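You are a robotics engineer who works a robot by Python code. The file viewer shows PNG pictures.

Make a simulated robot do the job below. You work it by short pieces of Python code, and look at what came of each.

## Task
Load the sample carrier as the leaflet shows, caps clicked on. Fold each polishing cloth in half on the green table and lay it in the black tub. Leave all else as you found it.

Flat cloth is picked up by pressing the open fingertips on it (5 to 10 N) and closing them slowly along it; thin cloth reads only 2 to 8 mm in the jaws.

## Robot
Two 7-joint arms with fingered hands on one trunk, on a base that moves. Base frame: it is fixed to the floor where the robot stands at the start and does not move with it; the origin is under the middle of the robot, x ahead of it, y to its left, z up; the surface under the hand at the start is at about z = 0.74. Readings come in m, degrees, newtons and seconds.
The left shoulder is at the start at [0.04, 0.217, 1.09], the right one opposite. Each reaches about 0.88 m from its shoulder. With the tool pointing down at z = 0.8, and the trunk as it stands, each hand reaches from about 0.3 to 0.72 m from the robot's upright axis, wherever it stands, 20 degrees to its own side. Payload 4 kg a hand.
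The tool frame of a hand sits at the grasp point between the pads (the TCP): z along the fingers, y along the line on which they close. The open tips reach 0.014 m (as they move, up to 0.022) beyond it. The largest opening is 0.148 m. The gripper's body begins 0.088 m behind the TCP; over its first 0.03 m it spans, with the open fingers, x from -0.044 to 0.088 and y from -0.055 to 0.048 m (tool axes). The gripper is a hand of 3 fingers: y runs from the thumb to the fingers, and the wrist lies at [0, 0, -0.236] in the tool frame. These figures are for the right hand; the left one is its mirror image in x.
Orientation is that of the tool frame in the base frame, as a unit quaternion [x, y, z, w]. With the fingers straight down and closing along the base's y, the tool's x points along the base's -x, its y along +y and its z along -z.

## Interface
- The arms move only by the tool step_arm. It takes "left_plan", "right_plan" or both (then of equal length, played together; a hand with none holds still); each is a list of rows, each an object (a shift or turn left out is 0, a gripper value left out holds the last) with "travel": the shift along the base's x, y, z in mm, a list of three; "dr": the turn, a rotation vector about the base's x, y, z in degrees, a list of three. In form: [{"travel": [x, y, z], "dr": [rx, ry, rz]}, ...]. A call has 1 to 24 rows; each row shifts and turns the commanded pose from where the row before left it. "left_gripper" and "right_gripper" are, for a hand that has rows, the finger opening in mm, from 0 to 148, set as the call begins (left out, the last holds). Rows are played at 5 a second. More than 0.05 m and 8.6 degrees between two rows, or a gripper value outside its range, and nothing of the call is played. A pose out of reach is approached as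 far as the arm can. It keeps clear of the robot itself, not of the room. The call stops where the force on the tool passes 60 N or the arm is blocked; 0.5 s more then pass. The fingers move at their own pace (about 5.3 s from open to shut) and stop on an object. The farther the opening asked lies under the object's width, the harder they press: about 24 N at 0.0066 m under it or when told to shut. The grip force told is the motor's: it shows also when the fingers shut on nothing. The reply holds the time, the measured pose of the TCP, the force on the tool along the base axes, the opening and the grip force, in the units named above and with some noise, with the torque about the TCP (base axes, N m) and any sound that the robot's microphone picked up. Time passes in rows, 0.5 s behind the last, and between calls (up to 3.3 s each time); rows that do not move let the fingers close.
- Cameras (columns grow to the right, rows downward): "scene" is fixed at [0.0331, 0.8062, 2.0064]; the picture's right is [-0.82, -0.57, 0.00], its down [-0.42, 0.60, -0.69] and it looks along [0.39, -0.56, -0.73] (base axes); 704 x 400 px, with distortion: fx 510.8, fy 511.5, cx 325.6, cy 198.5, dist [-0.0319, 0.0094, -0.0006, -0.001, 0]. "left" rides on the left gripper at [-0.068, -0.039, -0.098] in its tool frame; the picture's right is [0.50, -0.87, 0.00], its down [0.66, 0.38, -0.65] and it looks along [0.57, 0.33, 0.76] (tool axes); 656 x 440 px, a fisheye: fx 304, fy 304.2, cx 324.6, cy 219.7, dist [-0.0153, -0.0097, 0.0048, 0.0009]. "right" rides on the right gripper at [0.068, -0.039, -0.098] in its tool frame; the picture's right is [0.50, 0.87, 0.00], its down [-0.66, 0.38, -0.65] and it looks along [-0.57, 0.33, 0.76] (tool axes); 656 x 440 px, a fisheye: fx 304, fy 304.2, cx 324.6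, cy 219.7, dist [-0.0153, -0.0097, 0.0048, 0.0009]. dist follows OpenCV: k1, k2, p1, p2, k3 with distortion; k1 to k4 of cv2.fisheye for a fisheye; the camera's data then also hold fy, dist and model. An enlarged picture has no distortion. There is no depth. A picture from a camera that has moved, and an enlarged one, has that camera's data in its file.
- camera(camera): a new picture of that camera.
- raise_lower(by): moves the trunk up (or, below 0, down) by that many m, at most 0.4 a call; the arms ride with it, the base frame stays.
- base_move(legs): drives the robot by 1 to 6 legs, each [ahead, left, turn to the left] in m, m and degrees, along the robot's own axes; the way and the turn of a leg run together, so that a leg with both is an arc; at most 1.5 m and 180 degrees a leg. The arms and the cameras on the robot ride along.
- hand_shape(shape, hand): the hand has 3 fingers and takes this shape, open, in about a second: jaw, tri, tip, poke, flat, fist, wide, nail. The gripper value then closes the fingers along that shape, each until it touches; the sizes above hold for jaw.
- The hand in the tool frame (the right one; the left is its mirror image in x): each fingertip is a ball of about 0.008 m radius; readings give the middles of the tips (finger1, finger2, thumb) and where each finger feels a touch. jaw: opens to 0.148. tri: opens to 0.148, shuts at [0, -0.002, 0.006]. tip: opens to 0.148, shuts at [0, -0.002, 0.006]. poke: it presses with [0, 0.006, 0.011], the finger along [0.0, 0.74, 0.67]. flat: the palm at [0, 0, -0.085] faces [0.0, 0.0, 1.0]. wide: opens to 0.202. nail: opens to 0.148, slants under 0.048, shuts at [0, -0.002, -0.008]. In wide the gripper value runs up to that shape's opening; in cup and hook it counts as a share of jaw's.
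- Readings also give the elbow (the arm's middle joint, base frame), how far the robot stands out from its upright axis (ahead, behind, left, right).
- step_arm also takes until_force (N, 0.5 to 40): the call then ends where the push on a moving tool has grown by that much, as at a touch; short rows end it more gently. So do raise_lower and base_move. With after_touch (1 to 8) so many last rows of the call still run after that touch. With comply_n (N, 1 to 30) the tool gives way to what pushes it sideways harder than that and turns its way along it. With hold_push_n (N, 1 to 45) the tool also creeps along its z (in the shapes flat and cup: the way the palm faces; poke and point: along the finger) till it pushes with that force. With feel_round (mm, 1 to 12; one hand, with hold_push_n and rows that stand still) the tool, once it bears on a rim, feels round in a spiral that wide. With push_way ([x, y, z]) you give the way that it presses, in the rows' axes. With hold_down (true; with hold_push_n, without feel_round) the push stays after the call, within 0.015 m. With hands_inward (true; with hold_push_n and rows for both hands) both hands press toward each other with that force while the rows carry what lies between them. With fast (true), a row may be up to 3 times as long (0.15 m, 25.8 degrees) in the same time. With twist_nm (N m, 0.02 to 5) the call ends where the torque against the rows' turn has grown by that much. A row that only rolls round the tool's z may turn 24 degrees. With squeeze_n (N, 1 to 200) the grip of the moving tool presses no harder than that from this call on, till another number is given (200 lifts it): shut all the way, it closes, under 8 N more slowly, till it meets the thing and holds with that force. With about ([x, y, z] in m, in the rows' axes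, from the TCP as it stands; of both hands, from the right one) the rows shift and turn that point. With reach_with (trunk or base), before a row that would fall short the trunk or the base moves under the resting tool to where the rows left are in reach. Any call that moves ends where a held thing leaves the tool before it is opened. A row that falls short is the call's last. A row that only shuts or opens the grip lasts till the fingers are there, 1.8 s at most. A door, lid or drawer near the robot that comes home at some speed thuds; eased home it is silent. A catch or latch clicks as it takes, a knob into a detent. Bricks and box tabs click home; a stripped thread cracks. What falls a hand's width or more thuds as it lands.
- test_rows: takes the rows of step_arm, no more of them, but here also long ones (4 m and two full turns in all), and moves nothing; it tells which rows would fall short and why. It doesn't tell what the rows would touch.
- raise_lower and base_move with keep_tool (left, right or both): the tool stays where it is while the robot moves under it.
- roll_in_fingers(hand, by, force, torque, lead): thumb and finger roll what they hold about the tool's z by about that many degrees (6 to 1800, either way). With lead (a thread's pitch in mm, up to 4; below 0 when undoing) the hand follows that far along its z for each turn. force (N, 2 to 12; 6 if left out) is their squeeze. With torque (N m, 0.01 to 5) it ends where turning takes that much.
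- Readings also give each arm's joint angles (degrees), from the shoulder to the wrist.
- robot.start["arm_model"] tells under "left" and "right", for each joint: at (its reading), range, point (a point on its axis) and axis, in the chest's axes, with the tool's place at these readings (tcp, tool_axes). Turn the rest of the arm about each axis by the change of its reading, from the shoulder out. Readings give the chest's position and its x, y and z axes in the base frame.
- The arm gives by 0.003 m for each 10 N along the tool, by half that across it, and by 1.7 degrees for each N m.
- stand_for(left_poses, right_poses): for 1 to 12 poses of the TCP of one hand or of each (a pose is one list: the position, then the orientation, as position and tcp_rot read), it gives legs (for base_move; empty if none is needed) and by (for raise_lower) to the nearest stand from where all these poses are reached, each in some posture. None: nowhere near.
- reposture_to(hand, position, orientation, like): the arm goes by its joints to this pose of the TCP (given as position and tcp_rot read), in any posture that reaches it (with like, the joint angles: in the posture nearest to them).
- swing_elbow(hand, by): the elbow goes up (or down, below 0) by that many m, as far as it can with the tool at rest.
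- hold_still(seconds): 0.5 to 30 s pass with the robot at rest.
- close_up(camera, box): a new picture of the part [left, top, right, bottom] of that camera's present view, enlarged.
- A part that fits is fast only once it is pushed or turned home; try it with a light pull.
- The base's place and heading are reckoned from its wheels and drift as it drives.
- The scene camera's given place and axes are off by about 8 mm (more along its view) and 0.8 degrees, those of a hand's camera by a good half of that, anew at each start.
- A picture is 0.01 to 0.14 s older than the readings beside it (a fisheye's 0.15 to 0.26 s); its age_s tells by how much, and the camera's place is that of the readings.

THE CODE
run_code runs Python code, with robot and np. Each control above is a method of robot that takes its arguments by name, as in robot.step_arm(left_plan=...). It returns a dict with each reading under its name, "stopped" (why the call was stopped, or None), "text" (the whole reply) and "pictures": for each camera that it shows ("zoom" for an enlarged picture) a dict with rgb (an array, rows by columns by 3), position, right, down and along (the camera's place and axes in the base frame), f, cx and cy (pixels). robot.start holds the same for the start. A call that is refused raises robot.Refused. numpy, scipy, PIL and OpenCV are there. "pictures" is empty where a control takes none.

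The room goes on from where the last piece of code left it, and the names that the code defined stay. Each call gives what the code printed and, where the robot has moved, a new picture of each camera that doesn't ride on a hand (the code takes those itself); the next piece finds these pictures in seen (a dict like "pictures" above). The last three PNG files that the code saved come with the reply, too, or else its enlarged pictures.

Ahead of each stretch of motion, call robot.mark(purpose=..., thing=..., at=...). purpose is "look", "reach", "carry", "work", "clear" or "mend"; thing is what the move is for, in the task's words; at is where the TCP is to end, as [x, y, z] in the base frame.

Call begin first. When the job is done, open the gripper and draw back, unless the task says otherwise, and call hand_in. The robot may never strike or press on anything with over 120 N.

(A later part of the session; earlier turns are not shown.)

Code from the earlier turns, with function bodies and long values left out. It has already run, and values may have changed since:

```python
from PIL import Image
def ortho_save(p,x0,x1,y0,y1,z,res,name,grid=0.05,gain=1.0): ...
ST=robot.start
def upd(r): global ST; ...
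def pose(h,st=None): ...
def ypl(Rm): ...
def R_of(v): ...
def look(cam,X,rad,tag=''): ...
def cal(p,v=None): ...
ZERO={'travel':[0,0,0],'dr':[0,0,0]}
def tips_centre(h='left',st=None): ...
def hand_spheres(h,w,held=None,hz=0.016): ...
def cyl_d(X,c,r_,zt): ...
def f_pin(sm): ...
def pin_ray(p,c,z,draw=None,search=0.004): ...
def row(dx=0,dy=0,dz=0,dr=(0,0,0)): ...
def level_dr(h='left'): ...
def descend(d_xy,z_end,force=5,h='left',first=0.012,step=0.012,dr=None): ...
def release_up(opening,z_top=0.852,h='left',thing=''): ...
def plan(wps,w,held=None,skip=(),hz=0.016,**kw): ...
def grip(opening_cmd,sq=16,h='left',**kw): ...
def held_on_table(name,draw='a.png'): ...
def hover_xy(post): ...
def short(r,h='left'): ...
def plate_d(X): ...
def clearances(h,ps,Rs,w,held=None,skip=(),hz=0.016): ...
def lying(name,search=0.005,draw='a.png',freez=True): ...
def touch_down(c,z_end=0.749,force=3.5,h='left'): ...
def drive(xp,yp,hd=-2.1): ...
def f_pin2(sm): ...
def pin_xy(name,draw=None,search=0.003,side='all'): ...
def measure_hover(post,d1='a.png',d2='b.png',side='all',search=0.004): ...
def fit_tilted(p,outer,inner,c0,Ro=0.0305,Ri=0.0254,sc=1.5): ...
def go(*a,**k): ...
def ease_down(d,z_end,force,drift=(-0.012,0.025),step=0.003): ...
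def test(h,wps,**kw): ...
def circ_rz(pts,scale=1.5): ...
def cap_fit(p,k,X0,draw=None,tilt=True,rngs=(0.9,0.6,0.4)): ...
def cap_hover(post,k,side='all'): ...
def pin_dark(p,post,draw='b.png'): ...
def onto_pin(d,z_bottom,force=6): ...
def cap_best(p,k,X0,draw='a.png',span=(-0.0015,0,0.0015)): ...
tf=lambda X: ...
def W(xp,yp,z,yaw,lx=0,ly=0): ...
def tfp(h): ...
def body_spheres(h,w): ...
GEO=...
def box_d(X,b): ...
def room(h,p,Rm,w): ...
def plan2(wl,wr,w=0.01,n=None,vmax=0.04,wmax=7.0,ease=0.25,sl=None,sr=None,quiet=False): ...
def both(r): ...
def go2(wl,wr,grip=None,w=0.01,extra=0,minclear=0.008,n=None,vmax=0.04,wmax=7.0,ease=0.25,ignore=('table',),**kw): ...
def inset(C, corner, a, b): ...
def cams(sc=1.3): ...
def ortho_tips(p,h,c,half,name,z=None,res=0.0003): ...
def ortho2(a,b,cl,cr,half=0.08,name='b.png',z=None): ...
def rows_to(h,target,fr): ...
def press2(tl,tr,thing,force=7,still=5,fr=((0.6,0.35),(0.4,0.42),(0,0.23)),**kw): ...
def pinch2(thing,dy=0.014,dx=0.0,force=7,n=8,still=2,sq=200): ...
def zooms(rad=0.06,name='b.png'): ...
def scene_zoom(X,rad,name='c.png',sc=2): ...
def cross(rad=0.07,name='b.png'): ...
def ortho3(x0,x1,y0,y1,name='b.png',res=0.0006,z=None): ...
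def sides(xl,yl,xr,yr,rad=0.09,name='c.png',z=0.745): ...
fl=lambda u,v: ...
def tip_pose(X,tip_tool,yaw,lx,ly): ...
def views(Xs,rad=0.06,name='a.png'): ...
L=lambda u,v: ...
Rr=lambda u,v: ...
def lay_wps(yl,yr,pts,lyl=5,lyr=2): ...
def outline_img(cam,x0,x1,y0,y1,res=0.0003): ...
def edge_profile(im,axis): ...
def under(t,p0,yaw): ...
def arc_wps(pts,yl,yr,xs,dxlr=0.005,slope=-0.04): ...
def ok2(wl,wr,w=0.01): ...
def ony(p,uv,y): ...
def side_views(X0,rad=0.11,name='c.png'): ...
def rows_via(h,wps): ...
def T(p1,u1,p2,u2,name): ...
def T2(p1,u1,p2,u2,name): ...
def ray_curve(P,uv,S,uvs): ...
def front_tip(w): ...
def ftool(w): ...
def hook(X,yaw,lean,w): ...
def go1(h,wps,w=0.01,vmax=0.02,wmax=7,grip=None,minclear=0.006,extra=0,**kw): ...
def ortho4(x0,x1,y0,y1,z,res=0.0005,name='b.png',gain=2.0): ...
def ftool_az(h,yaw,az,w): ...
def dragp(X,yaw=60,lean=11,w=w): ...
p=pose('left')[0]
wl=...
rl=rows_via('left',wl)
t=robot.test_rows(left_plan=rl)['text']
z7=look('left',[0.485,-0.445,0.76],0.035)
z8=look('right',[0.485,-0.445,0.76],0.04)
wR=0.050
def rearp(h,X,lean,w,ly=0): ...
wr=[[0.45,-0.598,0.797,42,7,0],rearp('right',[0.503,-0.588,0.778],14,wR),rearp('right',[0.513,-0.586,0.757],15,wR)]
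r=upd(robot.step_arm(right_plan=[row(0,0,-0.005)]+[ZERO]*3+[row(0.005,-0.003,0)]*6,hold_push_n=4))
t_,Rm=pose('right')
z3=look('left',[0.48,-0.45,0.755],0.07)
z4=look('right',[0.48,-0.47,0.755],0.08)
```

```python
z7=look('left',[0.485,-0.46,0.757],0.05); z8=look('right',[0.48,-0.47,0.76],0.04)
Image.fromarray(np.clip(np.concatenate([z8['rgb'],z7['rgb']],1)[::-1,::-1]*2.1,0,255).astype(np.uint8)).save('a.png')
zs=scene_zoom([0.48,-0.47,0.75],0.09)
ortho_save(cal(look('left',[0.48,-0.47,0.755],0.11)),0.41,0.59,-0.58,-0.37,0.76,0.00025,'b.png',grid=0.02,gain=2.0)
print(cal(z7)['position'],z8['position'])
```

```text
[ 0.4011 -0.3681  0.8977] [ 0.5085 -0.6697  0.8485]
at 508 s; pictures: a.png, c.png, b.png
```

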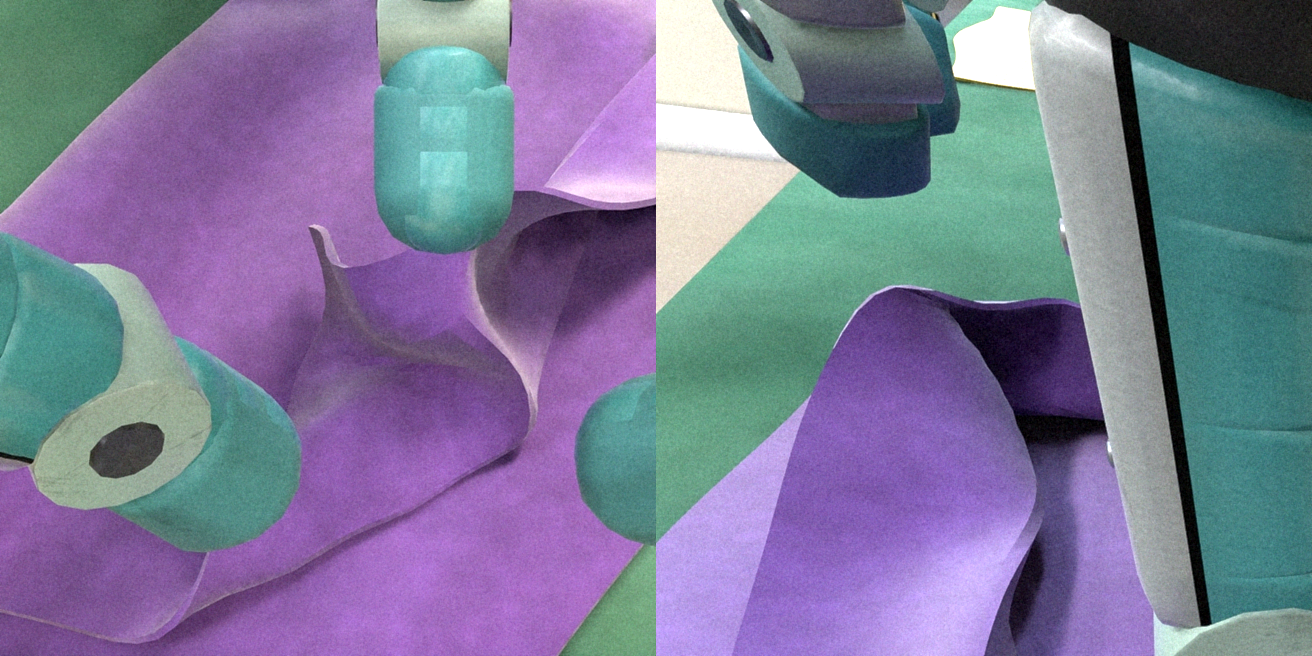

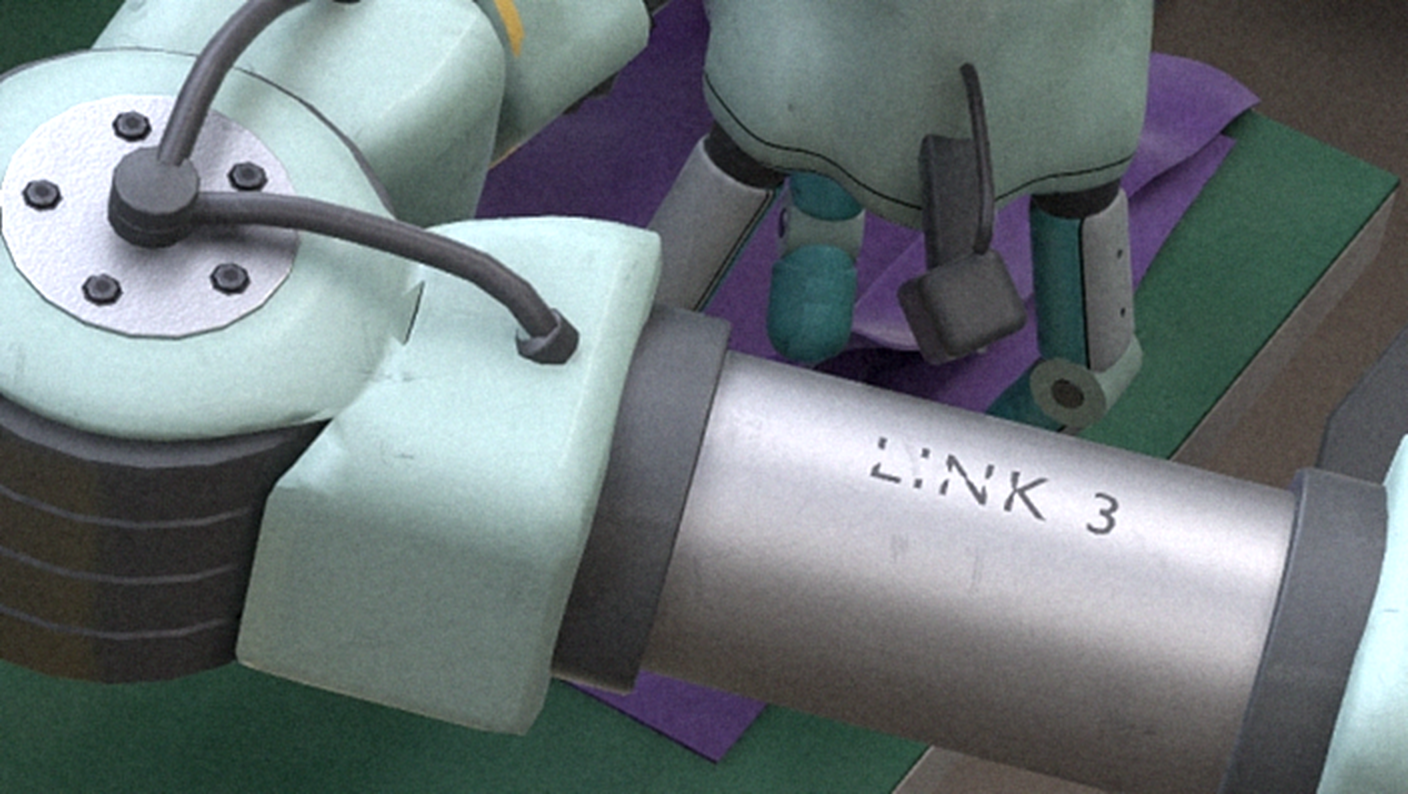

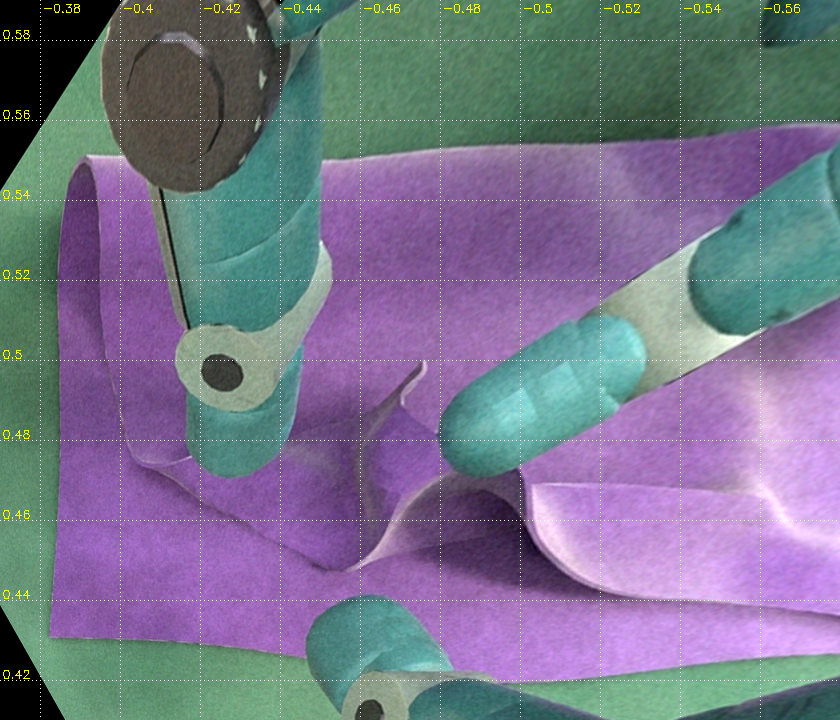

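```python
wS=0.060
def frontp(X,lx=-16,ly=-7,yaw=95,w=wS): return tip_pose(X,ftool_az('left',yaw,yaw-90,w),yaw,lx,ly)
stay=[[*pose('right')[0],*ypl(pose('right')[1])]]
for lx,ly,yaw in ((-16,-7,95),(-16,-10,95),(-14,-10,100)):
    wl=[frontp([0.492,-0.465,0.795],-6,-5,120),frontp([0.497,-0.492,0.778],lx+2,ly,yaw+3),frontp([0.494,-0.492,0.762],lx,ly,yaw),frontp([0.488,-0.465,0.761],lx,ly,yaw),frontp([0.478,-0.44,0.761],lx,ly,yaw),frontp([0.435,-0.398,0.756],lx,ly,yaw),frontp([0.41,-0.38,0.753],lx,ly,yaw)]
    rl,rr,c=plan2(wl,stay,w=wS,quiet=True,vmax=0.02,wmax=8); print(len(rl),c,robot.test_rows(left_plan=rl[:24])['text'].split('\n')[0])
    Rm=R_of(wl[2][3:]); print((np.array(wl[2][:3])+np.array([ftool_az('left',yaw,yaw+k,wS) for k in (-90,30,150)])@Rm.T).round(3))
```

```text
21 {'l:shelf': (0.029, 9.0), 'l:table': (0.006, 21.0), 'l:column': (0.02, 21.0), 'r:table': (0.002, 21.0), 'hands': (0.03, 10.0)} every row is in reach
[[ 0.494 -0.492  0.762]
 [ 0.436 -0.464  0.775]
 [ 0.443 -0.529  0.781]]
21 {'l:shelf': (0.03, 9.0), 'l:table': (0.006, 21.0), 'l:column': (0.02, 21.0), 'r:table': (0.002, 21.0), 'hands': (0.036, 10.0)} every row is in reach
[[ 0.494 -0.492  0.762]
 [ 0.436 -0.464  0.774]
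 [ 0.443 -0.529  0.783]]
20 {'l:shelf': (0.034, 8.5), 'l:table': (0.006, 20.0), 'l:column': (0.016, 20.0), 'r:table': (0.002, 20.0), 'hands': (0.035, 9.0)} every row is in reach
[[ 0.494 -0.492  0.762]
 [ 0.433 -0.469  0.773]
 [ 0.446 -0.533  0.781]]
at 508 s; pictures: scene
```

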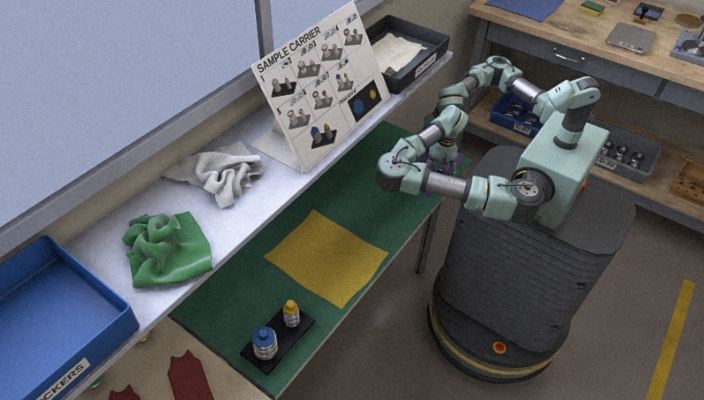

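```python
lx,ly,yaw=-18,-5,95
wl=[frontp([0.492,-0.465,0.797],-6,-3,120),frontp([0.498,-0.493,0.780],lx+2,ly,yaw+3),frontp([0.494,-0.494,0.763],lx,ly,yaw),frontp([0.487,-0.468,0.7615],lx,ly,yaw),frontp([0.478,-0.442,0.7615],lx,ly,yaw)]
robot.mark(purpose='work',thing='smooth left corner of purple polishing cloth',at=wl[-1][:3])
r=go1('left',wl,w=wS,vmax=0.018,wmax=8,grip=60)
t_,Rm=pose('left'); print((t_+np.array(ST['left_fingertips'])@Rm.T).round(4))
a,b=cams()
z3=look('left',[0.47,-0.44,0.757],0.06); z4=look('right',[0.47,-0.45,0.76],0.06)
Image.fromarray(np.clip(np.concatenate([z4['rgb'],z3['rgb']],1)[::-1,::-1]*2.0,0,255).astype(np.uint8)).save('b.png')
zs=scene_zoom([0.48,-0.46,0.75],0.10)
```

```text
15 rows {'l:shelf': (0.021, 9.0), 'l:table': (0.014, 11.5), 'r:table': (0.002, 15.0), 'hands': (0.023, 10.0)}
t 511.7 | p [0.4439, -0.4439, 0.7788] ypl [ 95.3 -17.7  -5.1] F [-0.7, 0.4, 0.0] w 0.0573 g 0.0 | elbow [0.476, -0.148, 0.98] q [88.5, 29.1, -84.2, 116.0, -106.9, 110.0, 59.5] chest z 0.9844 base [0.0934, -0.5024, -2.2] []
[[ 0.4207 -0.4132  0.7773]
 [ 0.4274 -0.4783  0.781 ]
 [ 0.4775 -0.4411  0.7613]]
at 512 s; pictures: scene, a.png, b.png, c.png
```

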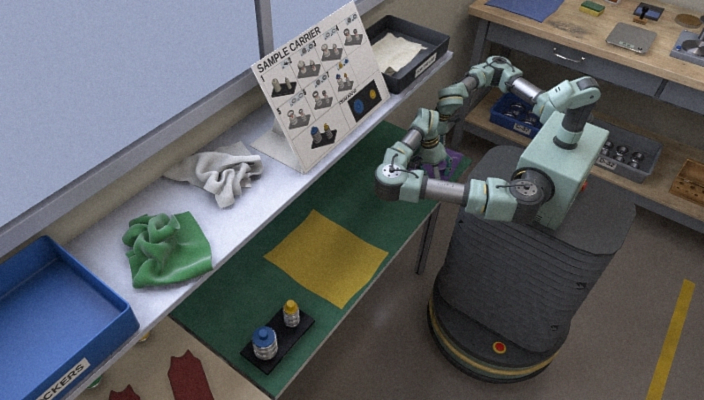

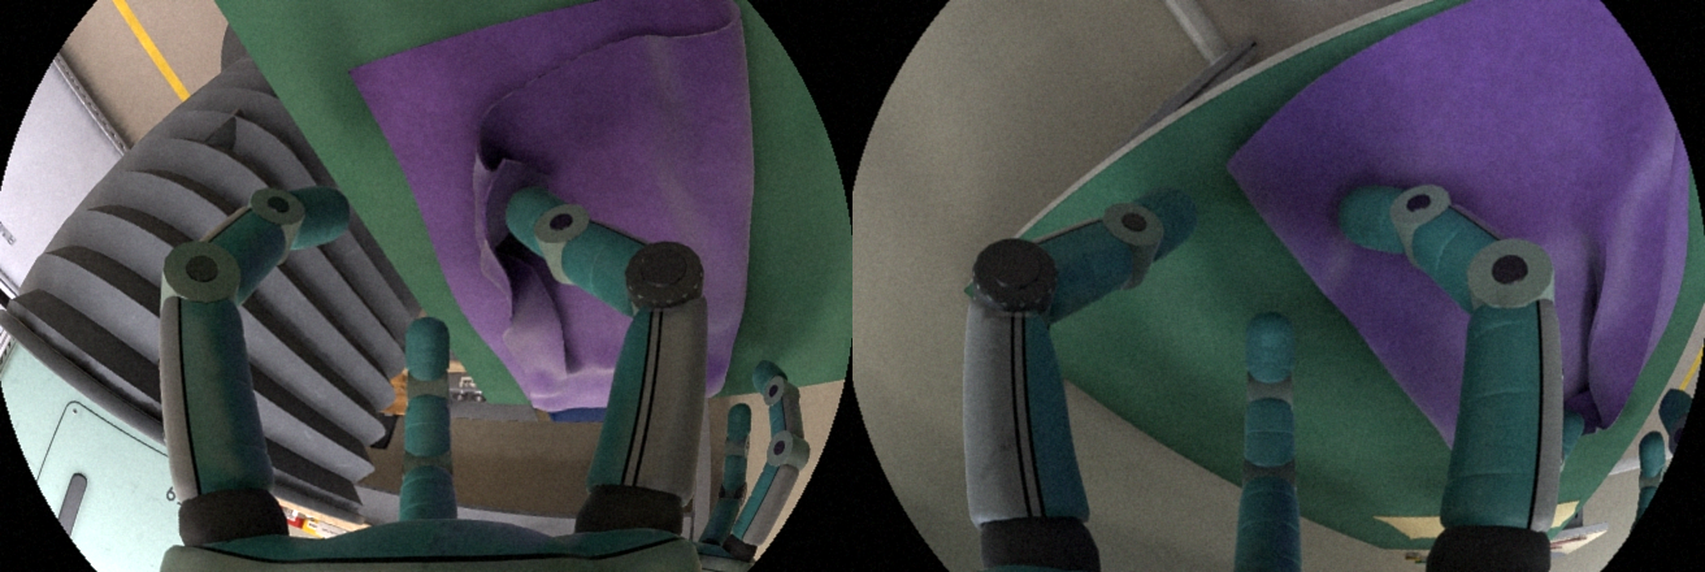

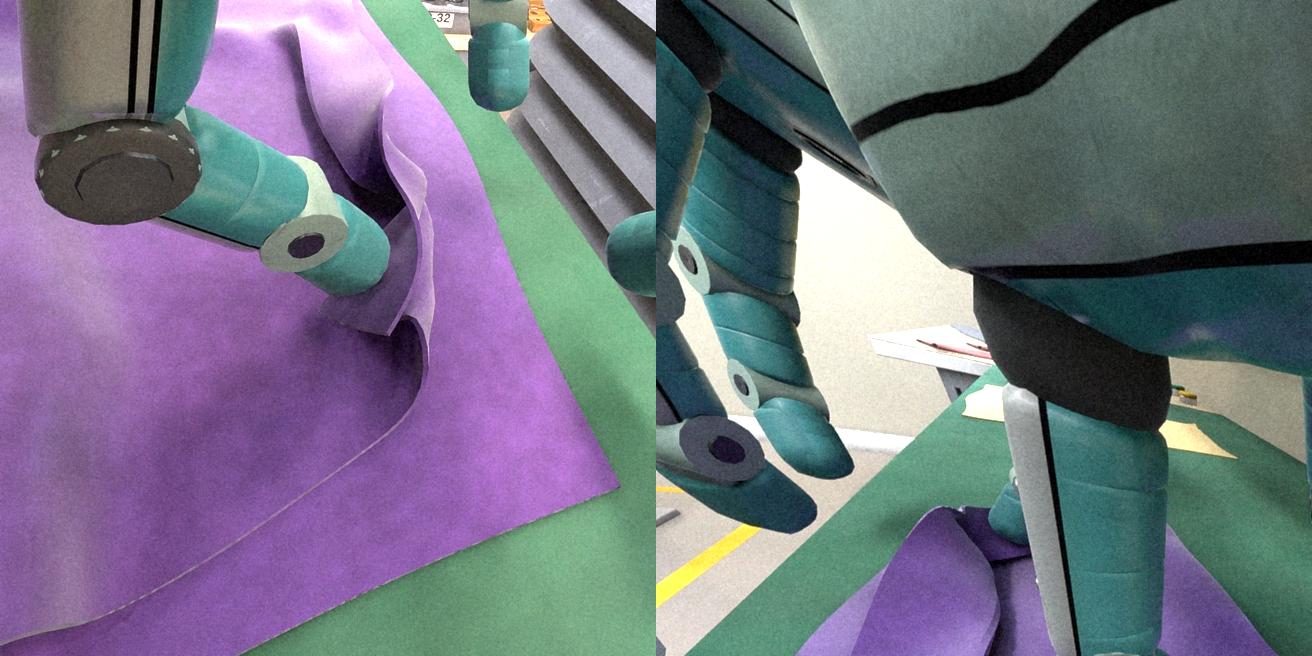

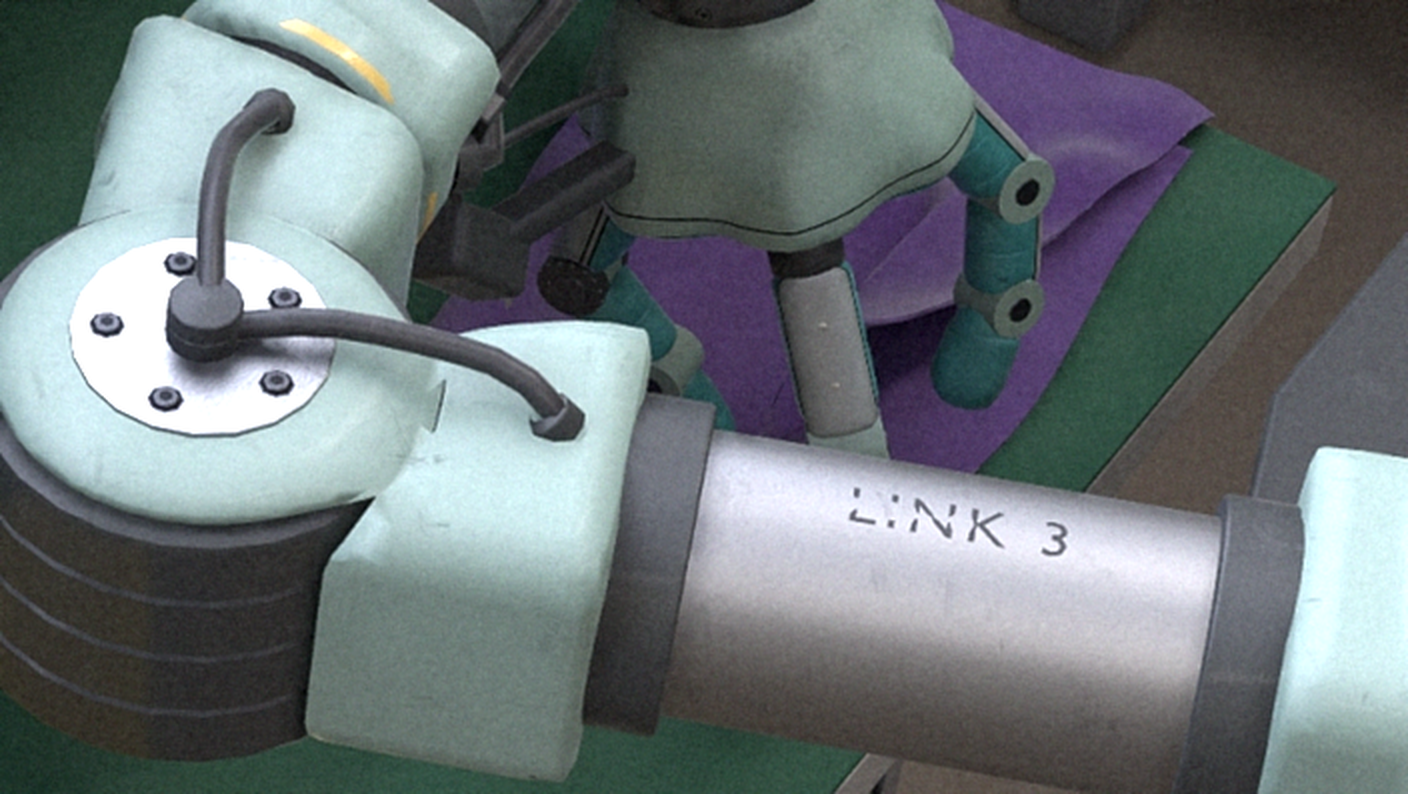

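```python
wl=[frontp([0.462,-0.432,0.760],lx,ly,yaw),frontp([0.445,-0.420,0.756],lx,ly,yaw)]
robot.mark(purpose='work',thing='smooth left corner of purple polishing cloth',at=frontp([0.425,-0.402,0.751],lx,ly,yaw)[:3])
r=go1('left',wl,w=wS,vmax=0.011,wmax=8)
t_,Rm=pose('left'); print((t_+np.array(ST['left_fingertips'])@Rm.T).round(4))
a,b=cams()
z3=look('left',[0.45,-0.43,0.752],0.06); z4=look('right',[0.45,-0.44,0.755],0.06)
Image.fromarray(np.clip(np.concatenate([z4['rgb'],z3['rgb']],1)[::-1,::-1]*2.0,0,255).astype(np.uint8)).save('b.png')
```

```text
5 rows {'l:table': (0.009, 5.0), 'r:table': (0.002, 5.0)}
t 513.1 | p [0.4109, -0.4235, 0.7744] ypl [ 94.8 -18.2  -5.2] F [-0.7, 0.4, 0.1] w 0.0573 g 0.1 | elbow [0.465, -0.125, 0.971] q [86.7, 33.0, -82.9, 124.2, -106.7, 109.0, 63.8] chest z 0.9844 base [0.0934, -0.5024, -2.2] []
[[ 0.388  -0.3926  0.7729]
 [ 0.3941 -0.4577  0.7769]
 [ 0.4444 -0.4211  0.7566]]
at 513 s; pictures: scene, a.png, b.png
```

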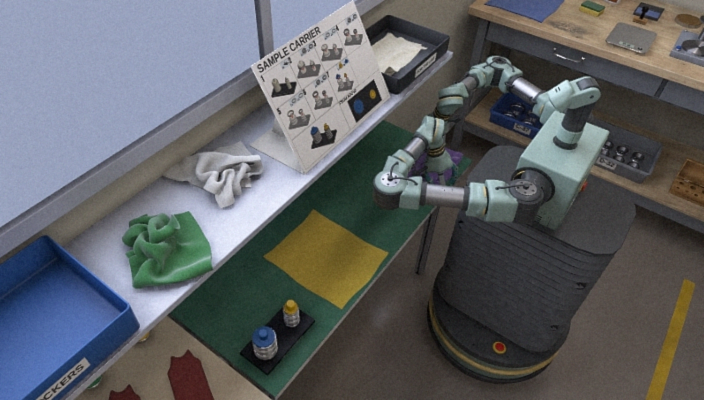

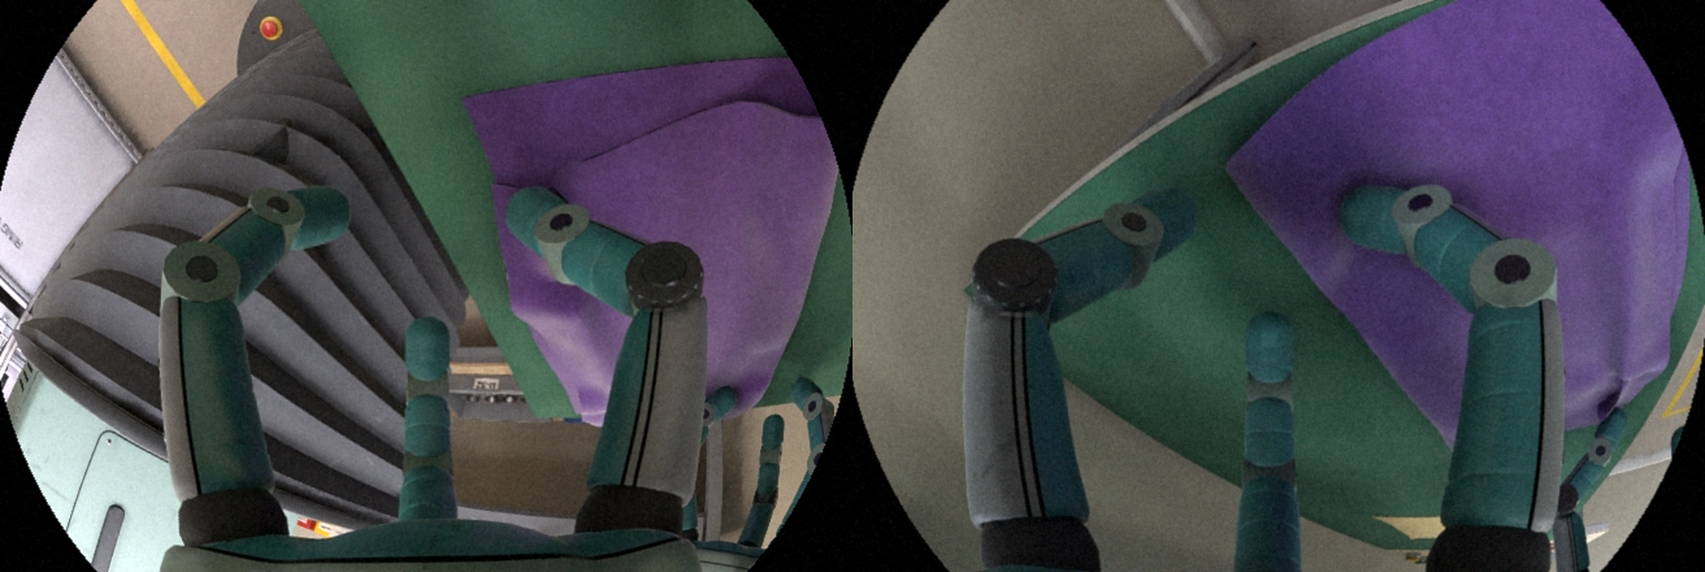

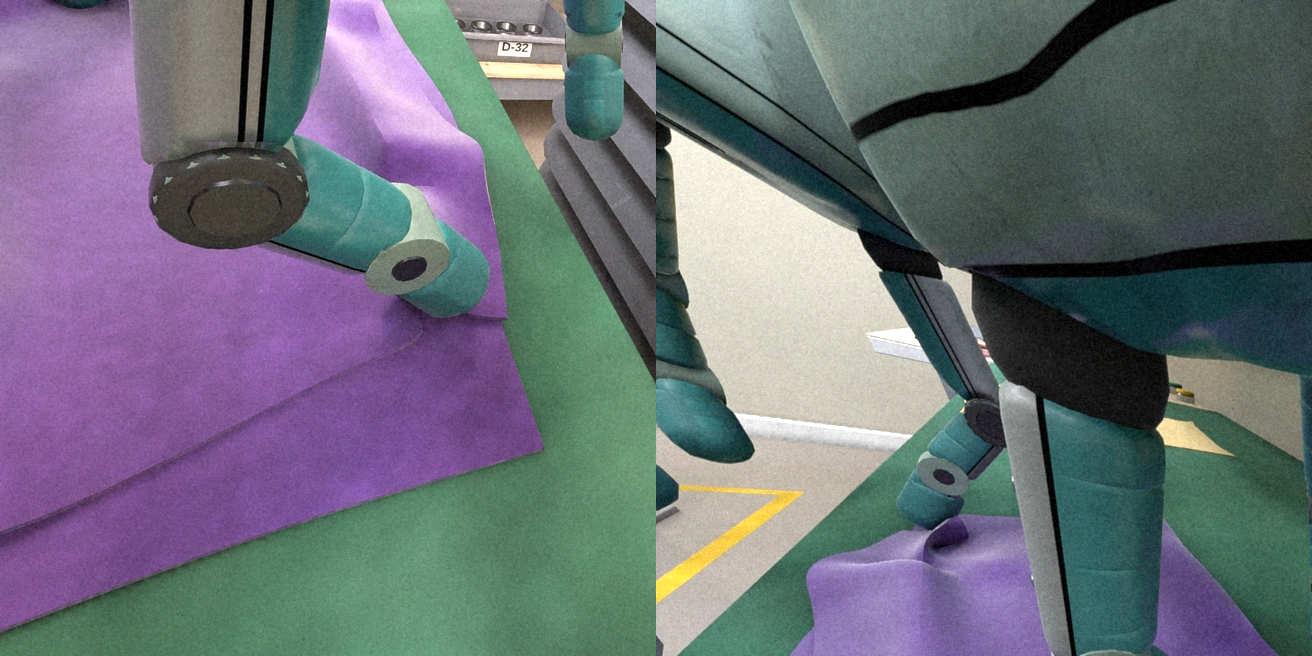

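```python
robot.mark(purpose='work',thing='smooth left corner of purple polishing cloth',at=[0.408,-0.40,0.769])
r=upd(robot.step_arm(left_plan=[row(0.003,-0.004,-0.004)]+[ZERO]*3+[row(-0.0005,0.0043,0)]*6,hold_push_n=4.5)); short(r)
t_,Rm=pose('left'); print((t_+np.array(ST['left_fingertips'])@Rm.T).round(4))
a,b=cams(); ortho3(0.38,0.66,-0.69,-0.34,res=0.0007)
z3=look('left',[0.46,-0.42,0.752],0.08); z4=look('right',[0.46,-0.46,0.755],0.08)
Image.fromarray(np.clip(np.concatenate([z4['rgb'],z3['rgb']],1)[::-1,::-1]*2.0,0,255).astype(np.uint8)).save('c.png')
```

```text
t 515.7 | p [0.4101, -0.4035, 0.7677] ypl [ 94.5 -17.7  -5.3] F [-0.5, -2.5, 6.7] w 0.0596 g 0.1 | elbow [0.454, -0.105, 0.969] q [86.3, 36.7, -83.6, 126.1, -107.4, 108.5, 61.7] chest z 0.9844 base [0.0934, -0.5024, -2.2] []
[[ 0.3873 -0.3726  0.7659]
 [ 0.3932 -0.4377  0.7701]
 [ 0.4444 -0.4015  0.7509]]
at 516 s; pictures: scene, a.png, b.png, c.png
```

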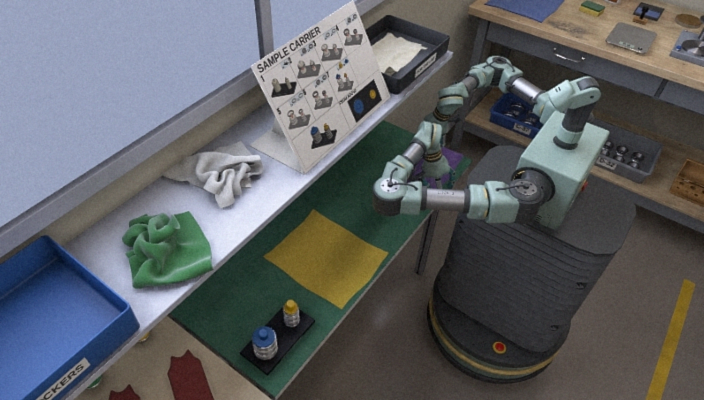

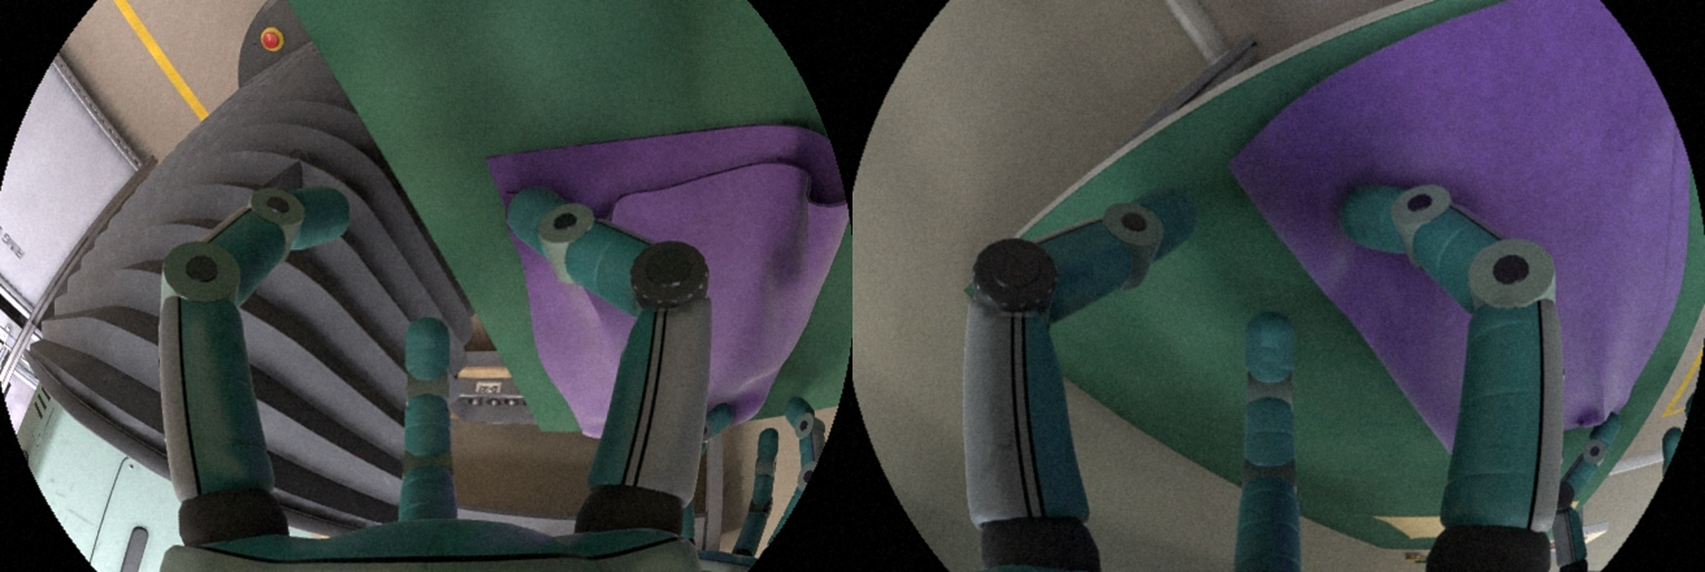

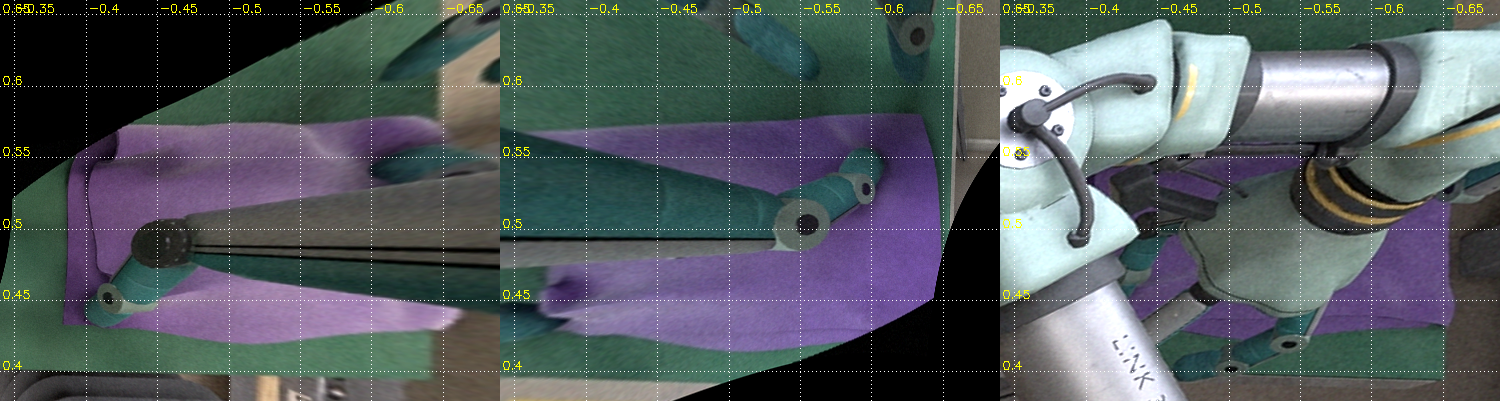

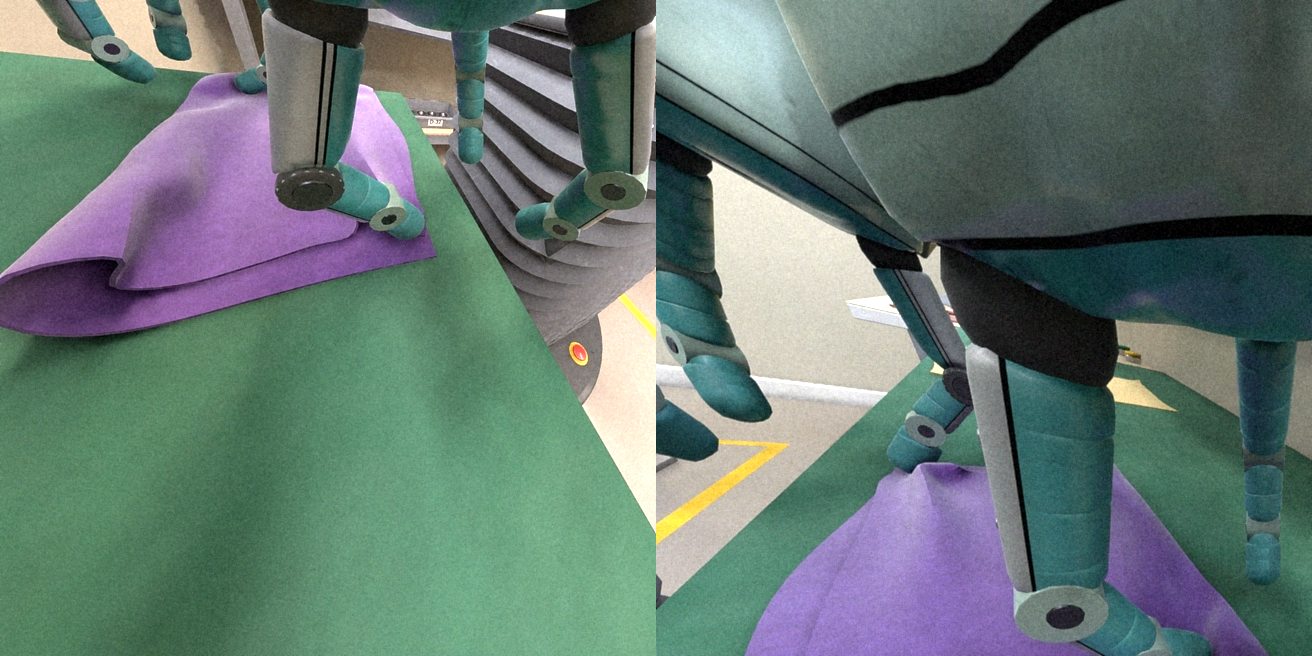

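```python
print(GEO)
a,b=cams()
pa,pb,pc=ortho3(0.38,0.64,-0.70,-0.34)
za,zb=side_views([0.57,-0.52,0.745],0.12)
print(ST['left_fingertips'],ST['right_fingertips'])
```

```text
{'shelf': (0.586, 0.89, -0.685, 0.6, 1.084, 1.105), 'tub': (0.614, 0.865, -0.672, -0.343), 'rim': 1.158, 'floor': 1.107, 'leaf': (0.62, 1.105, 0.776, 1.367, -0.319)}
[[-0.0329, 0.0191, 0.0058], [0.0326, 0.019, 0.0059], [0.0, -0.0379, 0.0053]] [[0.0287, 0.0167, 0.0056], [-0.0284, 0.0159, 0.0064], [0.0, -0.0324, 0.0058]]
at 516 s; pictures: a.png, b.png, c.png
```

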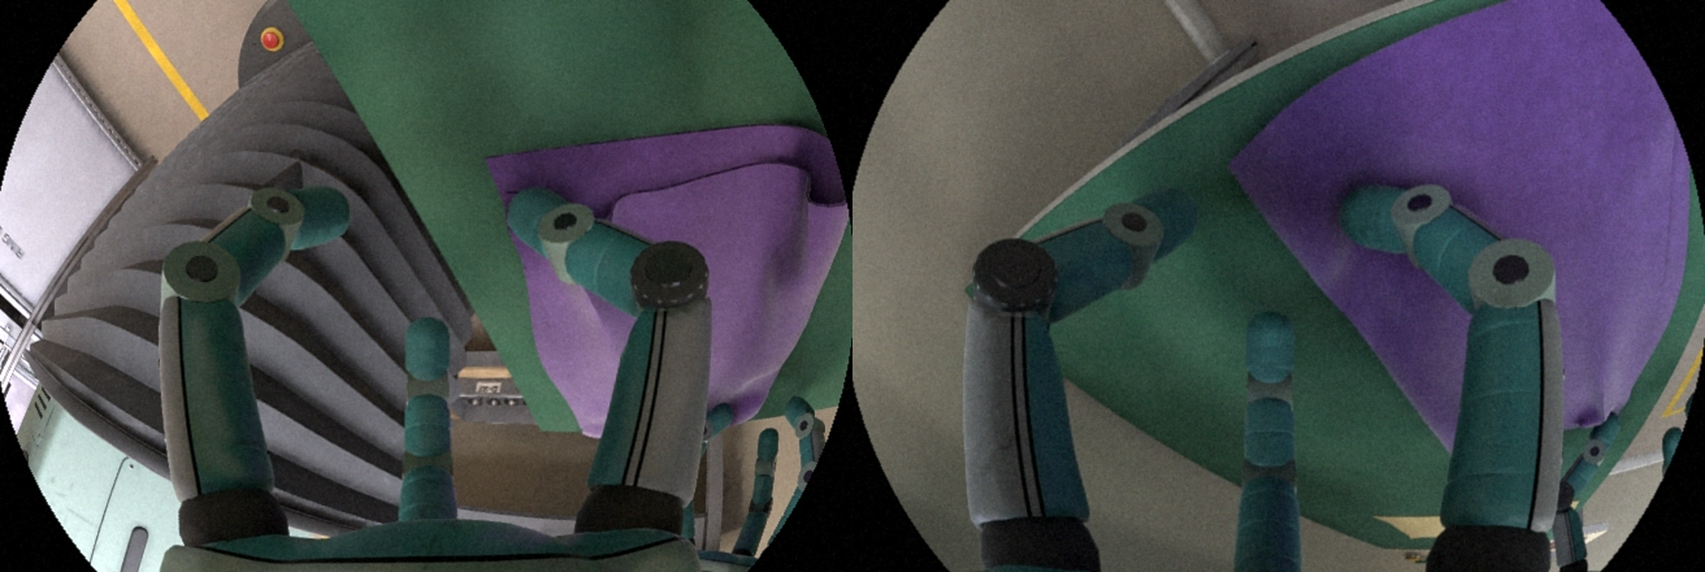

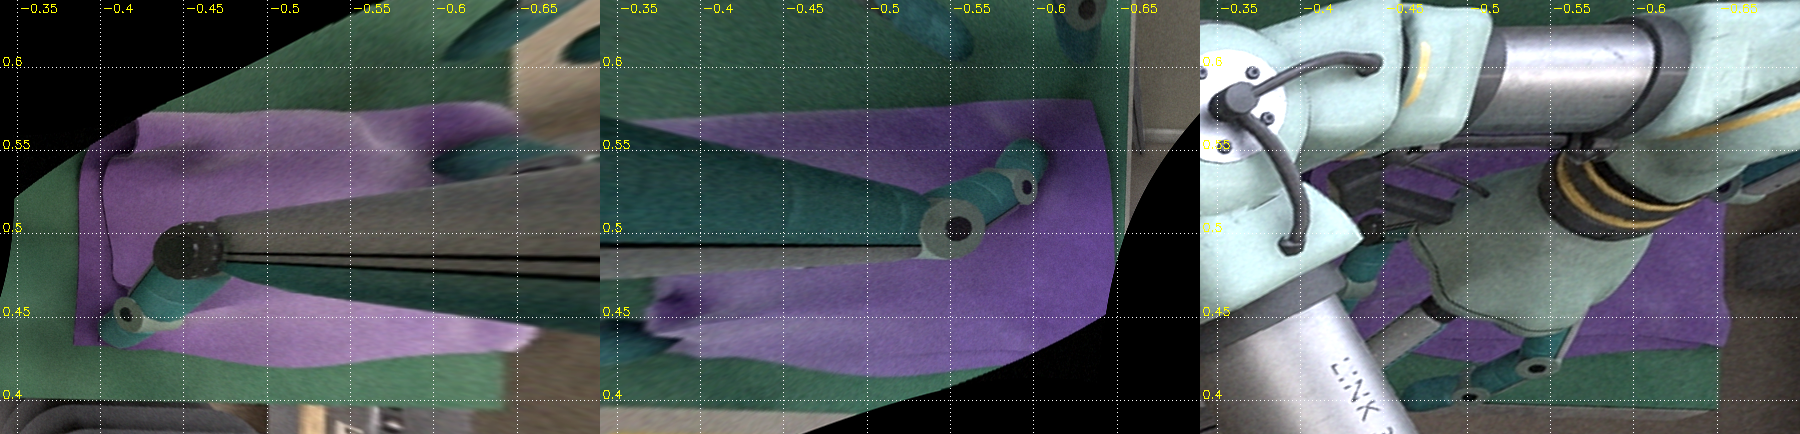

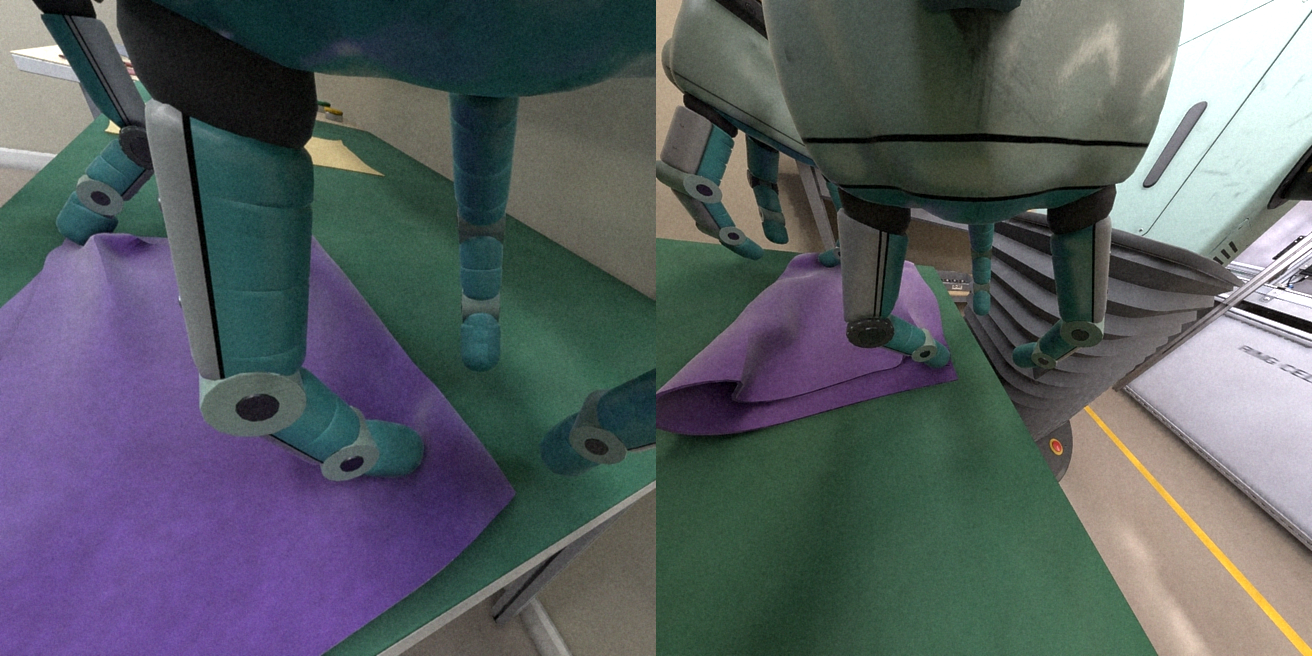

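```python
wl=[[0.412,-0.4035,0.790,97,-16,-5],[0.45,-0.408,0.803,112,-10,-3],[0.51,-0.416,0.800,136,-3,-1],[0.548,-0.422,0.792,148,0,0]]
wr=[[0.573,-0.603,0.785,28,13,0],[0.570,-0.603,0.792,28,7,0],[0.566,-0.603,0.792,28,0,0]]
print(ok2(wl,wr,w=0.06))
```

```text
(True, 'every row is in reach\nleft fingertips at the last pose, as now bent (base frame): [[0.509, -0.419, 0.784], [0.565, -0.454, 0.784], [0.567, -0.388, 0.784]]\nright fingertips at the last pose, as now bent (base frame): [[0.533, -0.601, 0.785], [0.584, -0.576, 0.785], [0.582, -0.632, 0.785]]', {'l:shelf': (0.009, 12.0), 'l:table': (0.003, 0.0), 'r:shelf': (0.004, 10.0), 'r:table': (0.002, 0.0), 'r:tub': (0.031, 12.0)})
at 516 s; pictures: scene
```

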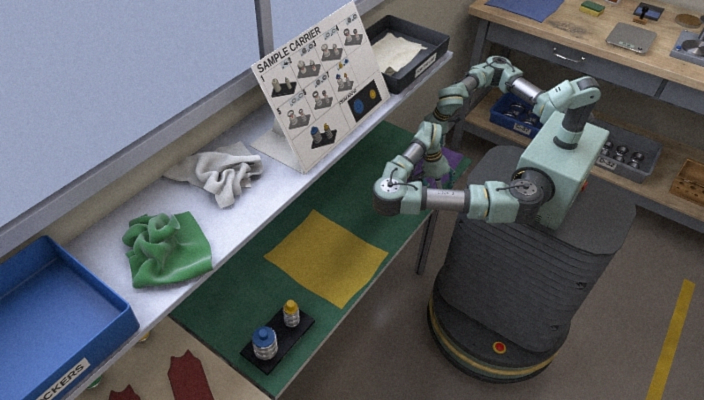

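```python
wl=[[0.412,-0.4035,0.790,97,-16,-5],[0.45,-0.408,0.802,112,-9,-3],[0.51,-0.416,0.798,136,1,-1],[0.548,-0.422,0.790,148,5,0]]
wr=[[0.573,-0.603,0.783,28,14,0],[0.570,-0.603,0.788,28,11,0],[0.566,-0.603,0.788,28,7,0]]
print(ok2(wl,wr,w=0.06))
robot.mark(purpose='reach',thing='purple polishing cloth',at=wl[-1][:3])
r=go2(wl,wr,w=0.06,grip=56,vmax=0.03,minclear=0.010)
a,b=cams()
pa,pb,pc=ortho3(0.38,0.64,-0.70,-0.34)
za,zb=side_views([0.52,-0.52,0.745],0.14)
```

```text
(True, 'every row is in reach\nleft fingertips at the last pose, as now bent (base frame): [[0.51, -0.419, 0.779], [0.566, -0.454, 0.784], [0.568, -0.388, 0.784]]\nright fingertips at the last pose, as now bent (base frame): [[0.534, -0.601, 0.777], [0.584, -0.575, 0.783], [0.582, -0.632, 0.783]]', {'l:shelf': (0.021, 12.0), 'l:table': (0.003, 0.0), 'r:shelf': (0.015, 12.0), 'r:table': (0.002, 0.0)})
12 rows {'l:shelf': (0.021, 12.0), 'l:table': (0.003, 0.0), 'r:shelf': (0.015, 12.0), 'r:table': (0.002, 0.0)}
t 518.7 | p [0.5475, -0.4205, 0.7878] ypl [148.3   4.4   0.1] F [-0.4, 0.2, 0.1] w 0.0559 g 0.0 | elbow [0.475, -0.147, 1.003] q [92.8, 29.3, -85.8, 112.9, -128.5, 115.0, 105.7] chest z 0.9844 base [0.0934, -0.5024, -2.2] []
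t 518.7 | p [0.5665, -0.6029, 0.7867] ypl [27.8  7.3 -0.1] F [0.5, 0.6, -0.8] w 0.0555 g 0.0 | elbow [0.455, -0.87, 0.997] q [91.5, 26.8, -84.7, 109.0, -132.6, 115.1, 103.8] chest z 0.9844 base [0.0934, -0.5024, -2.2] []
at 519 s; pictures: scene, a.png, b.png, c.png
```

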